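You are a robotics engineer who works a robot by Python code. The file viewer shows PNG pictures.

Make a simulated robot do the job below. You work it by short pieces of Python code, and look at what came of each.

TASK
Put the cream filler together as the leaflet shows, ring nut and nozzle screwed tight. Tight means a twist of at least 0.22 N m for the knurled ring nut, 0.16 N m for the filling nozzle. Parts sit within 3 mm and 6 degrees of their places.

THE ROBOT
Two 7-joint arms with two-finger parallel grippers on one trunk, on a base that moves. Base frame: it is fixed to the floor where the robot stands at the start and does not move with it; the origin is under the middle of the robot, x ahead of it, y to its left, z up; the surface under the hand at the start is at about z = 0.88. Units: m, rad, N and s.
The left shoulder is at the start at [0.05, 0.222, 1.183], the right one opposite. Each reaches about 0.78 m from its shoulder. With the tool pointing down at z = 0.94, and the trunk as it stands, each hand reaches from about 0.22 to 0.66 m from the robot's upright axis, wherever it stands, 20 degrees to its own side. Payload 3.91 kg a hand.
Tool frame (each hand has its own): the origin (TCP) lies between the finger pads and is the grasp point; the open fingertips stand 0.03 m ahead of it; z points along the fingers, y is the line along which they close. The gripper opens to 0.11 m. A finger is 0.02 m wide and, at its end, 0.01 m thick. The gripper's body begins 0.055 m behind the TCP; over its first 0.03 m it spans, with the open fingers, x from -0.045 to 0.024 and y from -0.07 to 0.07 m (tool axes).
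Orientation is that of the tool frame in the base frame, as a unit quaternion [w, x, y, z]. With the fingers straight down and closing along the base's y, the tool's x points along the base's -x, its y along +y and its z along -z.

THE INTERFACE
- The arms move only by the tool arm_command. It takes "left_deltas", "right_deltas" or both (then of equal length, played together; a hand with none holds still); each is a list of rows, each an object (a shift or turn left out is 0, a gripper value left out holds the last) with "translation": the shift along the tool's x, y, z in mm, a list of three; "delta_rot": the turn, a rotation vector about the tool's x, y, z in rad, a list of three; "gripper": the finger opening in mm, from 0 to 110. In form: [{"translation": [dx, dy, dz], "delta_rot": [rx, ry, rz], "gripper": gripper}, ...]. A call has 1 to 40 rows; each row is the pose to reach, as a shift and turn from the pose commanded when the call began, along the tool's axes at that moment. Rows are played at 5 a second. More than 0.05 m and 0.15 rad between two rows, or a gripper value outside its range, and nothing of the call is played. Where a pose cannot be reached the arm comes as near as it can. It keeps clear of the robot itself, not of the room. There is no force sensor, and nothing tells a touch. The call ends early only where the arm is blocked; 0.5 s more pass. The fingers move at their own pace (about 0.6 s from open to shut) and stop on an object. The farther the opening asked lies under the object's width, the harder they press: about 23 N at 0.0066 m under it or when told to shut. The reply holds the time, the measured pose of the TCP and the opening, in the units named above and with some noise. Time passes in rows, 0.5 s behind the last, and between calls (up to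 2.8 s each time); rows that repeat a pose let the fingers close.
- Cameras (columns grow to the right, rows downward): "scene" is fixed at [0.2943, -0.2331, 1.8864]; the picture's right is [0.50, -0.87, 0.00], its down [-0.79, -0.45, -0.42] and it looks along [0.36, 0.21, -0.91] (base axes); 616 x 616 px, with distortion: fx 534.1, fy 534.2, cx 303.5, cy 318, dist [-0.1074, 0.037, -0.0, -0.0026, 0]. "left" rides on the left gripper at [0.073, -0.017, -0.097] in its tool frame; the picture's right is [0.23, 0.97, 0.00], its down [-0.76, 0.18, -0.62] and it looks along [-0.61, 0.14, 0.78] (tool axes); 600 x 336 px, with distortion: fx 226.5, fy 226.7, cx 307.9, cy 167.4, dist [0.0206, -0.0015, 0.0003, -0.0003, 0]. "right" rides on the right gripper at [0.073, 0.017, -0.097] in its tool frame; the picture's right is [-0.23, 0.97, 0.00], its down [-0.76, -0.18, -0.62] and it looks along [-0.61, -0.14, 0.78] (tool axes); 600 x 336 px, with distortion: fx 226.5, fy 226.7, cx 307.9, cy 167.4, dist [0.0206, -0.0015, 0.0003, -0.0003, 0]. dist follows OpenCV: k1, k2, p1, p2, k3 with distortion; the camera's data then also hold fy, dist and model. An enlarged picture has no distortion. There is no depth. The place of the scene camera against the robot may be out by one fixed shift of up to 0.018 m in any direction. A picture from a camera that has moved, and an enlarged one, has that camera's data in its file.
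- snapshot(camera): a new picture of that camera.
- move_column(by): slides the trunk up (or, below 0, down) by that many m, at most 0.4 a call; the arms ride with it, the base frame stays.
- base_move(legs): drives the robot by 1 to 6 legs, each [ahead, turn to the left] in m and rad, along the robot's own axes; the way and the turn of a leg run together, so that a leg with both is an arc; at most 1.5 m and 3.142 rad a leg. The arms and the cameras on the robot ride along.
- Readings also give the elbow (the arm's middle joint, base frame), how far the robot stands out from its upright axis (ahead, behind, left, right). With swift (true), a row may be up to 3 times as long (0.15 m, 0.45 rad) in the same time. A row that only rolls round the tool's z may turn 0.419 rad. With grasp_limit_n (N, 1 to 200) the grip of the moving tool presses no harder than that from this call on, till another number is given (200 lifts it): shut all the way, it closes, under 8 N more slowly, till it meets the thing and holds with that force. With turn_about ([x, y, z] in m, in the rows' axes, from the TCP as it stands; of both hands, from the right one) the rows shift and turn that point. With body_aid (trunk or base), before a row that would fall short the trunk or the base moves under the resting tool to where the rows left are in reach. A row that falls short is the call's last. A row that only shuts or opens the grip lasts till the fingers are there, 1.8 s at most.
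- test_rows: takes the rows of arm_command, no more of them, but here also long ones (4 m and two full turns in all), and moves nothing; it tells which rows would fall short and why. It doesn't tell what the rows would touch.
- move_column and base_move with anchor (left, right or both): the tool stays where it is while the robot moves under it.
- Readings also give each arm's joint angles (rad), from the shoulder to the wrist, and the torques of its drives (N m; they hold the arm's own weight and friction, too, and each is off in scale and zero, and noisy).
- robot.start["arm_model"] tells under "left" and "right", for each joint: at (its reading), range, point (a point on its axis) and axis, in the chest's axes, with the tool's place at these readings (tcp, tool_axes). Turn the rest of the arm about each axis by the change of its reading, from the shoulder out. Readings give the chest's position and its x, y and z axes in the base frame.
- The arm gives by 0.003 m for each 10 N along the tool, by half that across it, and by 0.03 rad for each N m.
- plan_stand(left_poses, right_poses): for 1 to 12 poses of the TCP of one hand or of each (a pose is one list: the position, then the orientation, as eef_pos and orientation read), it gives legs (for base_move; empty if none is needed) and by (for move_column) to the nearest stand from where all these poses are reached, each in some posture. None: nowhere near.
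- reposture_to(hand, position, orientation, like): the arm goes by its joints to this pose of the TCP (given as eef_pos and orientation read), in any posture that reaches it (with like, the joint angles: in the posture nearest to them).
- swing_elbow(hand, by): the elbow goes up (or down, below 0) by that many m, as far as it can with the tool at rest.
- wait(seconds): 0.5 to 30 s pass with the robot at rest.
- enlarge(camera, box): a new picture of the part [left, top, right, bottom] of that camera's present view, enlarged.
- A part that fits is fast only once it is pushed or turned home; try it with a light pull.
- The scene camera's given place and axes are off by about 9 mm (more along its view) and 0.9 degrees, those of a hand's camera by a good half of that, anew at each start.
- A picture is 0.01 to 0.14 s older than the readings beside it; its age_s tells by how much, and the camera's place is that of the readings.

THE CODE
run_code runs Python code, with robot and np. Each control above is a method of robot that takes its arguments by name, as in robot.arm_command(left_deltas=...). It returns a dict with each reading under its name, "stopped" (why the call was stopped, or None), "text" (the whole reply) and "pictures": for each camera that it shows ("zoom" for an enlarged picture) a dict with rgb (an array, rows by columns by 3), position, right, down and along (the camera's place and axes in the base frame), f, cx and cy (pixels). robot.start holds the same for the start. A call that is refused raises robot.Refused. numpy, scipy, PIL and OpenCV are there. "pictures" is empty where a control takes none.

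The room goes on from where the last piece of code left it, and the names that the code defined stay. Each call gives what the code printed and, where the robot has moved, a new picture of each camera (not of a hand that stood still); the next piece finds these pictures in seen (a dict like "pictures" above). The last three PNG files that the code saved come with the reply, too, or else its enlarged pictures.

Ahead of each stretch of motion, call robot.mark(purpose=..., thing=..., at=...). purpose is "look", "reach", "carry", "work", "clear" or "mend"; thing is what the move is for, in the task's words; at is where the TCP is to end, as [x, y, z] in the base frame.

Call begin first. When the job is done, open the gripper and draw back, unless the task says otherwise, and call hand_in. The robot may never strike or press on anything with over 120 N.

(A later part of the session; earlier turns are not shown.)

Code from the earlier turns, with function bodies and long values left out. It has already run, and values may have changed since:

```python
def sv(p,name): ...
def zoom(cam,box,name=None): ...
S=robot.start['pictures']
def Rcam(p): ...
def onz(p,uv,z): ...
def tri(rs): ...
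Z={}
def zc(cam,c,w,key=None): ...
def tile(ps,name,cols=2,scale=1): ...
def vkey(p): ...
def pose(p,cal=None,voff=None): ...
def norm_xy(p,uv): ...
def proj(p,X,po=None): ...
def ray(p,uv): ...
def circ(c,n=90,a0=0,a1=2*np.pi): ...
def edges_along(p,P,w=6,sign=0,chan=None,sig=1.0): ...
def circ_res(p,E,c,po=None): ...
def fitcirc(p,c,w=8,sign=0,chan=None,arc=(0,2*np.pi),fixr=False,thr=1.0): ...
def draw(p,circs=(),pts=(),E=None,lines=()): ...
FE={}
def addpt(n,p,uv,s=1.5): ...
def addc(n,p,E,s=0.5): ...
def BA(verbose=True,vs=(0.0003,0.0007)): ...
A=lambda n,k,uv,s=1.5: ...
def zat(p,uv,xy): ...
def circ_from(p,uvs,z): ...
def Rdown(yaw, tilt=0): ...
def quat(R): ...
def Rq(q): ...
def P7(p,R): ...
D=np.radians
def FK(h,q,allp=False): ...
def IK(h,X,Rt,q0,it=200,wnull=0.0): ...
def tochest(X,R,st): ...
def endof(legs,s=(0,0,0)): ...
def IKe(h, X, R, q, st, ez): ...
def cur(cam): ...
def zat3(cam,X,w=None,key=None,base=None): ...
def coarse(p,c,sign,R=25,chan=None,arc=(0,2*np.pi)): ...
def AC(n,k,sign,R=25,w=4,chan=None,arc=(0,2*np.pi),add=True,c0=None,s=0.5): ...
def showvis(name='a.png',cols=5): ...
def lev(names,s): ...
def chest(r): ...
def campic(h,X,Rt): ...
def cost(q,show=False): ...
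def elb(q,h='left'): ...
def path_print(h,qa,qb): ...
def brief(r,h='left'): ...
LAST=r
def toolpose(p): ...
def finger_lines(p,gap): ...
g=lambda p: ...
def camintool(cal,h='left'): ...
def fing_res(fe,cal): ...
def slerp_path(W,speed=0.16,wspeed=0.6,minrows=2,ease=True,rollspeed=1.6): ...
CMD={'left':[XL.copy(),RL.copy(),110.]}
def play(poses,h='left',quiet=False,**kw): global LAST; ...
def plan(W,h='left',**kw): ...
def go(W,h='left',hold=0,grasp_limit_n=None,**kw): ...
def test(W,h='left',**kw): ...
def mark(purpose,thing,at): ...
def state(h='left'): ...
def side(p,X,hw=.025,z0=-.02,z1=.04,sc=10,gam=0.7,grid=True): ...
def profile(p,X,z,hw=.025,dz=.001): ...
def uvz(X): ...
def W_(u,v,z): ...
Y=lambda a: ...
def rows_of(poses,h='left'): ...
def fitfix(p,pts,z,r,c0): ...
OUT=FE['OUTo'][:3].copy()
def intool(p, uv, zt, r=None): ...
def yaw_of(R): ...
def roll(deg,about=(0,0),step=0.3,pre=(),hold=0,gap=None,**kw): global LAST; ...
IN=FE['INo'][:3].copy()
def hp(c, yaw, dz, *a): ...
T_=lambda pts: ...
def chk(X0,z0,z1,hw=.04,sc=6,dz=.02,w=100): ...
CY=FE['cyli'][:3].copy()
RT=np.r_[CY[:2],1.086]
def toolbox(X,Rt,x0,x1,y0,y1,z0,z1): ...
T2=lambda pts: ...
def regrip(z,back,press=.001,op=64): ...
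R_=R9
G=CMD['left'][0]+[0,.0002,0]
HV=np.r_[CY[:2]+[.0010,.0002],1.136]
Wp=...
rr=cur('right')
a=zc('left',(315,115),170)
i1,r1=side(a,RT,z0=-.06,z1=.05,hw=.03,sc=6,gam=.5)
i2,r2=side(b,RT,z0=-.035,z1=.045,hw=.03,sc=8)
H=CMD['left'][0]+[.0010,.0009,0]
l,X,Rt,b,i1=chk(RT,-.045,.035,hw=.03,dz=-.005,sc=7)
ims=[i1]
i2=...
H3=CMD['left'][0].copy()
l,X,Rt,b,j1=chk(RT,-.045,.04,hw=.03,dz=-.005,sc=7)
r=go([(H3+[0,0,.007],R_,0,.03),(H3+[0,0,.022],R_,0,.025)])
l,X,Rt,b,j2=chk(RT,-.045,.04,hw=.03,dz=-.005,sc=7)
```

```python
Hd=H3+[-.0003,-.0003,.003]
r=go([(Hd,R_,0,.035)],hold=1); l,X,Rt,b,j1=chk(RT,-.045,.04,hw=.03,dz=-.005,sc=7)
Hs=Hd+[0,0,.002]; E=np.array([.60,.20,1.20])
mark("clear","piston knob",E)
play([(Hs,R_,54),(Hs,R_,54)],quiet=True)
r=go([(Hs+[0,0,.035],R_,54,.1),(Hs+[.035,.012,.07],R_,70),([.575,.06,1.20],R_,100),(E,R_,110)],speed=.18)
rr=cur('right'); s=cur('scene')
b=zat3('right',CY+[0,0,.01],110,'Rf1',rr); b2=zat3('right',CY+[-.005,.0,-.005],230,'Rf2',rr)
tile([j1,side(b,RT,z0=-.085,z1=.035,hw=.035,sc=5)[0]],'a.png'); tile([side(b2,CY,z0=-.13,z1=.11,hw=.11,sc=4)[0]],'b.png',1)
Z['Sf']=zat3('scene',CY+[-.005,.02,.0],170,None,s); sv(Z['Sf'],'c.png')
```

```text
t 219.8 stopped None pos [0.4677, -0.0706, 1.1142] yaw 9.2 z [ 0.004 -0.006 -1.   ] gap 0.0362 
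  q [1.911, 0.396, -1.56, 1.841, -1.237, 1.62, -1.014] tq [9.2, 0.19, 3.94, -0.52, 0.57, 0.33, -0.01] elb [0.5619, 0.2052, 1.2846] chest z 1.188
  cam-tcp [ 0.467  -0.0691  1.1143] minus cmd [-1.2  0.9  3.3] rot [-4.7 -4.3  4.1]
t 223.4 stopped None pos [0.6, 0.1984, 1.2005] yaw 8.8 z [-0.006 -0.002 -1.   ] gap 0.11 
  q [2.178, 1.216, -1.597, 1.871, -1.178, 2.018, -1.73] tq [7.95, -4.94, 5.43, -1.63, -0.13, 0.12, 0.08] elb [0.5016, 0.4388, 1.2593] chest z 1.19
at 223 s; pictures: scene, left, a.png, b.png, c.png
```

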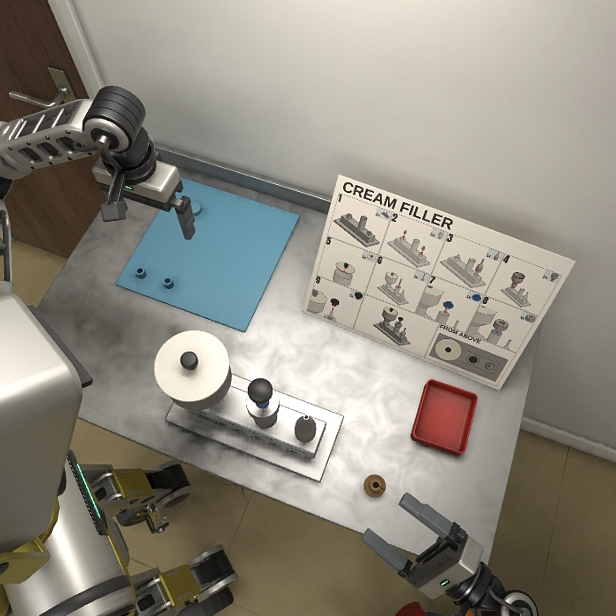

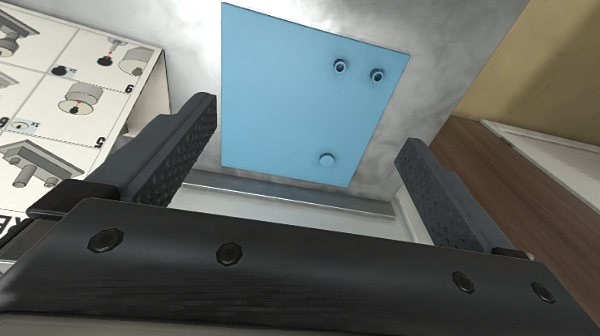

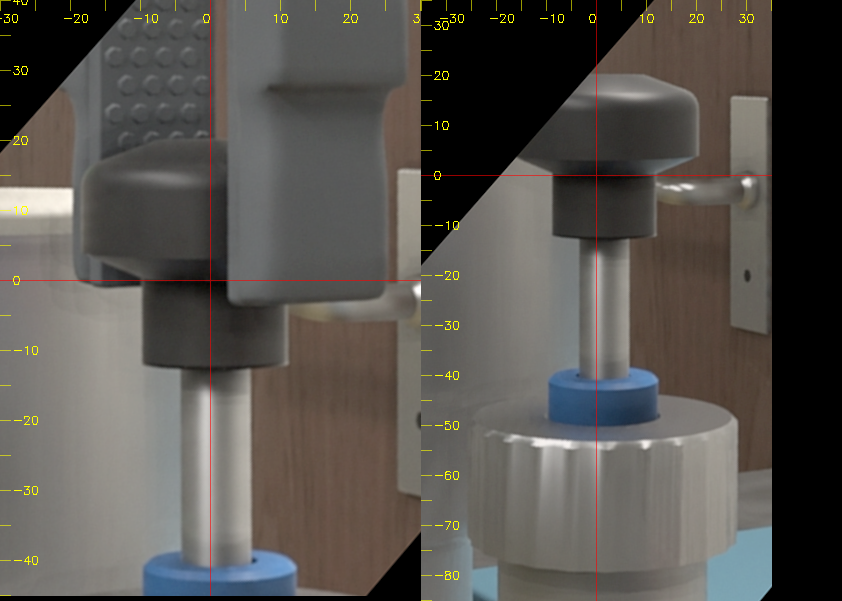

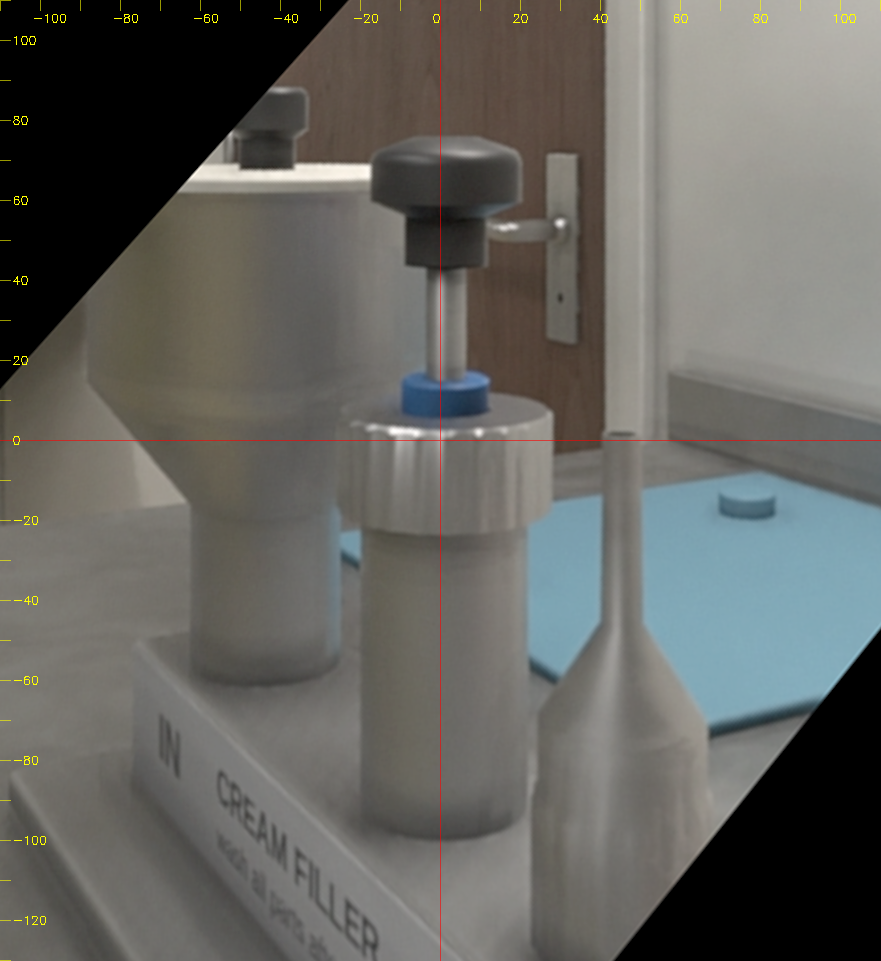

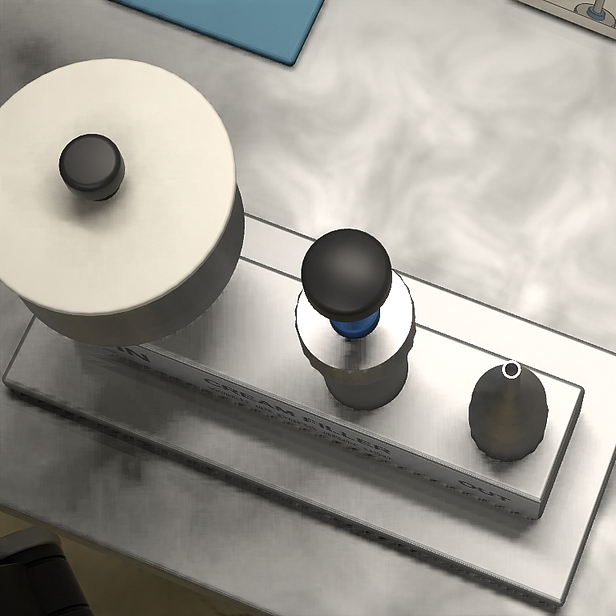

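```python
zat3('scene',[.449,.043,1.094],104,'Sl',s); zat3('scene',(OUT+CY)/2+[0,0,.05],104,'Sn',s)
FE['lidA']=np.array([IN[0],IN[1],1.0935,.0582]); AC('lidA','Sl',-1,R=12,w=4,add=False)
FE['nzA']=np.array([OUT[0],OUT[1],1.0455,.0041]); AC('nzA','Sn',-1,R=10,w=2.5,add=False)
FE['ntA']=np.array([CY[0],CY[1],1.038,.0257]); AC('ntA','Sn',-1,R=6,w=3,add=False,arc=(D(130),D(320)))
showvis('a.png')
p=zc('scene',(393,325),60)
tile([p,draw(Z['Sf'],pts=[FE[n] for n in('plNL','plNR','blNR','blFR','matNR')])],'b.png')
d=np.abs(s['rgb'].astype(int)-S['scene']['rgb'].astype(int)).mean(2)
print('tray',d[375:460,405:482].mean(),'old guide',d[472:500,360:388].mean(),'leaflet',d[240:340,380:500].mean())
```

```text
lidA Sl [0.4497 0.043  1.0935 0.0577] 117 d [ 0.64  0.08  0.   -0.46]
nzA Sn [ 0.4779 -0.1451  1.0455  0.004 ] 120 d [ 0.11 -0.06  0.   -0.09]
ntA Sn [ 0.4666 -0.0709  1.038   0.0258] 115 d [-0.   -0.01  0.    0.14]
tray 1.9646549528902473 old guide 2.1879251700680276 leaflet 2.885638888888889
at 223 s; pictures: a.png, b.png
```

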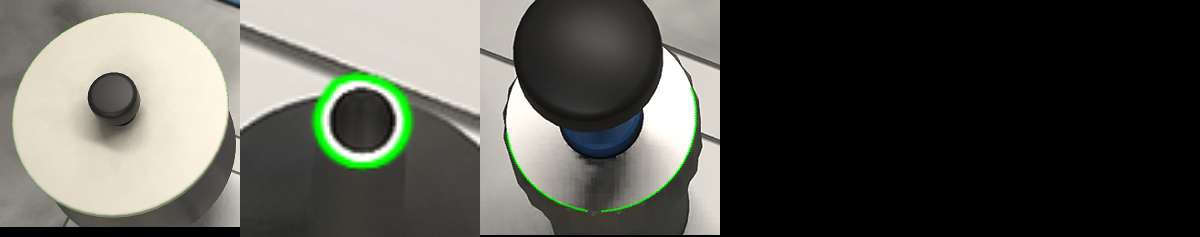

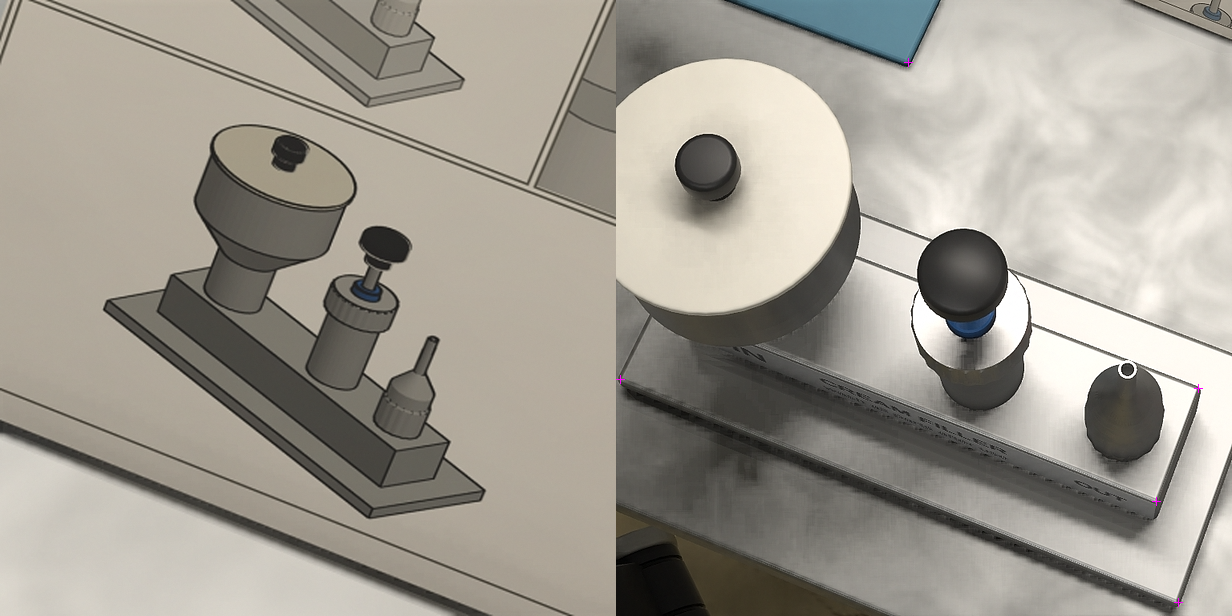

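Request:
hand_in()

```text
Handed in.
```

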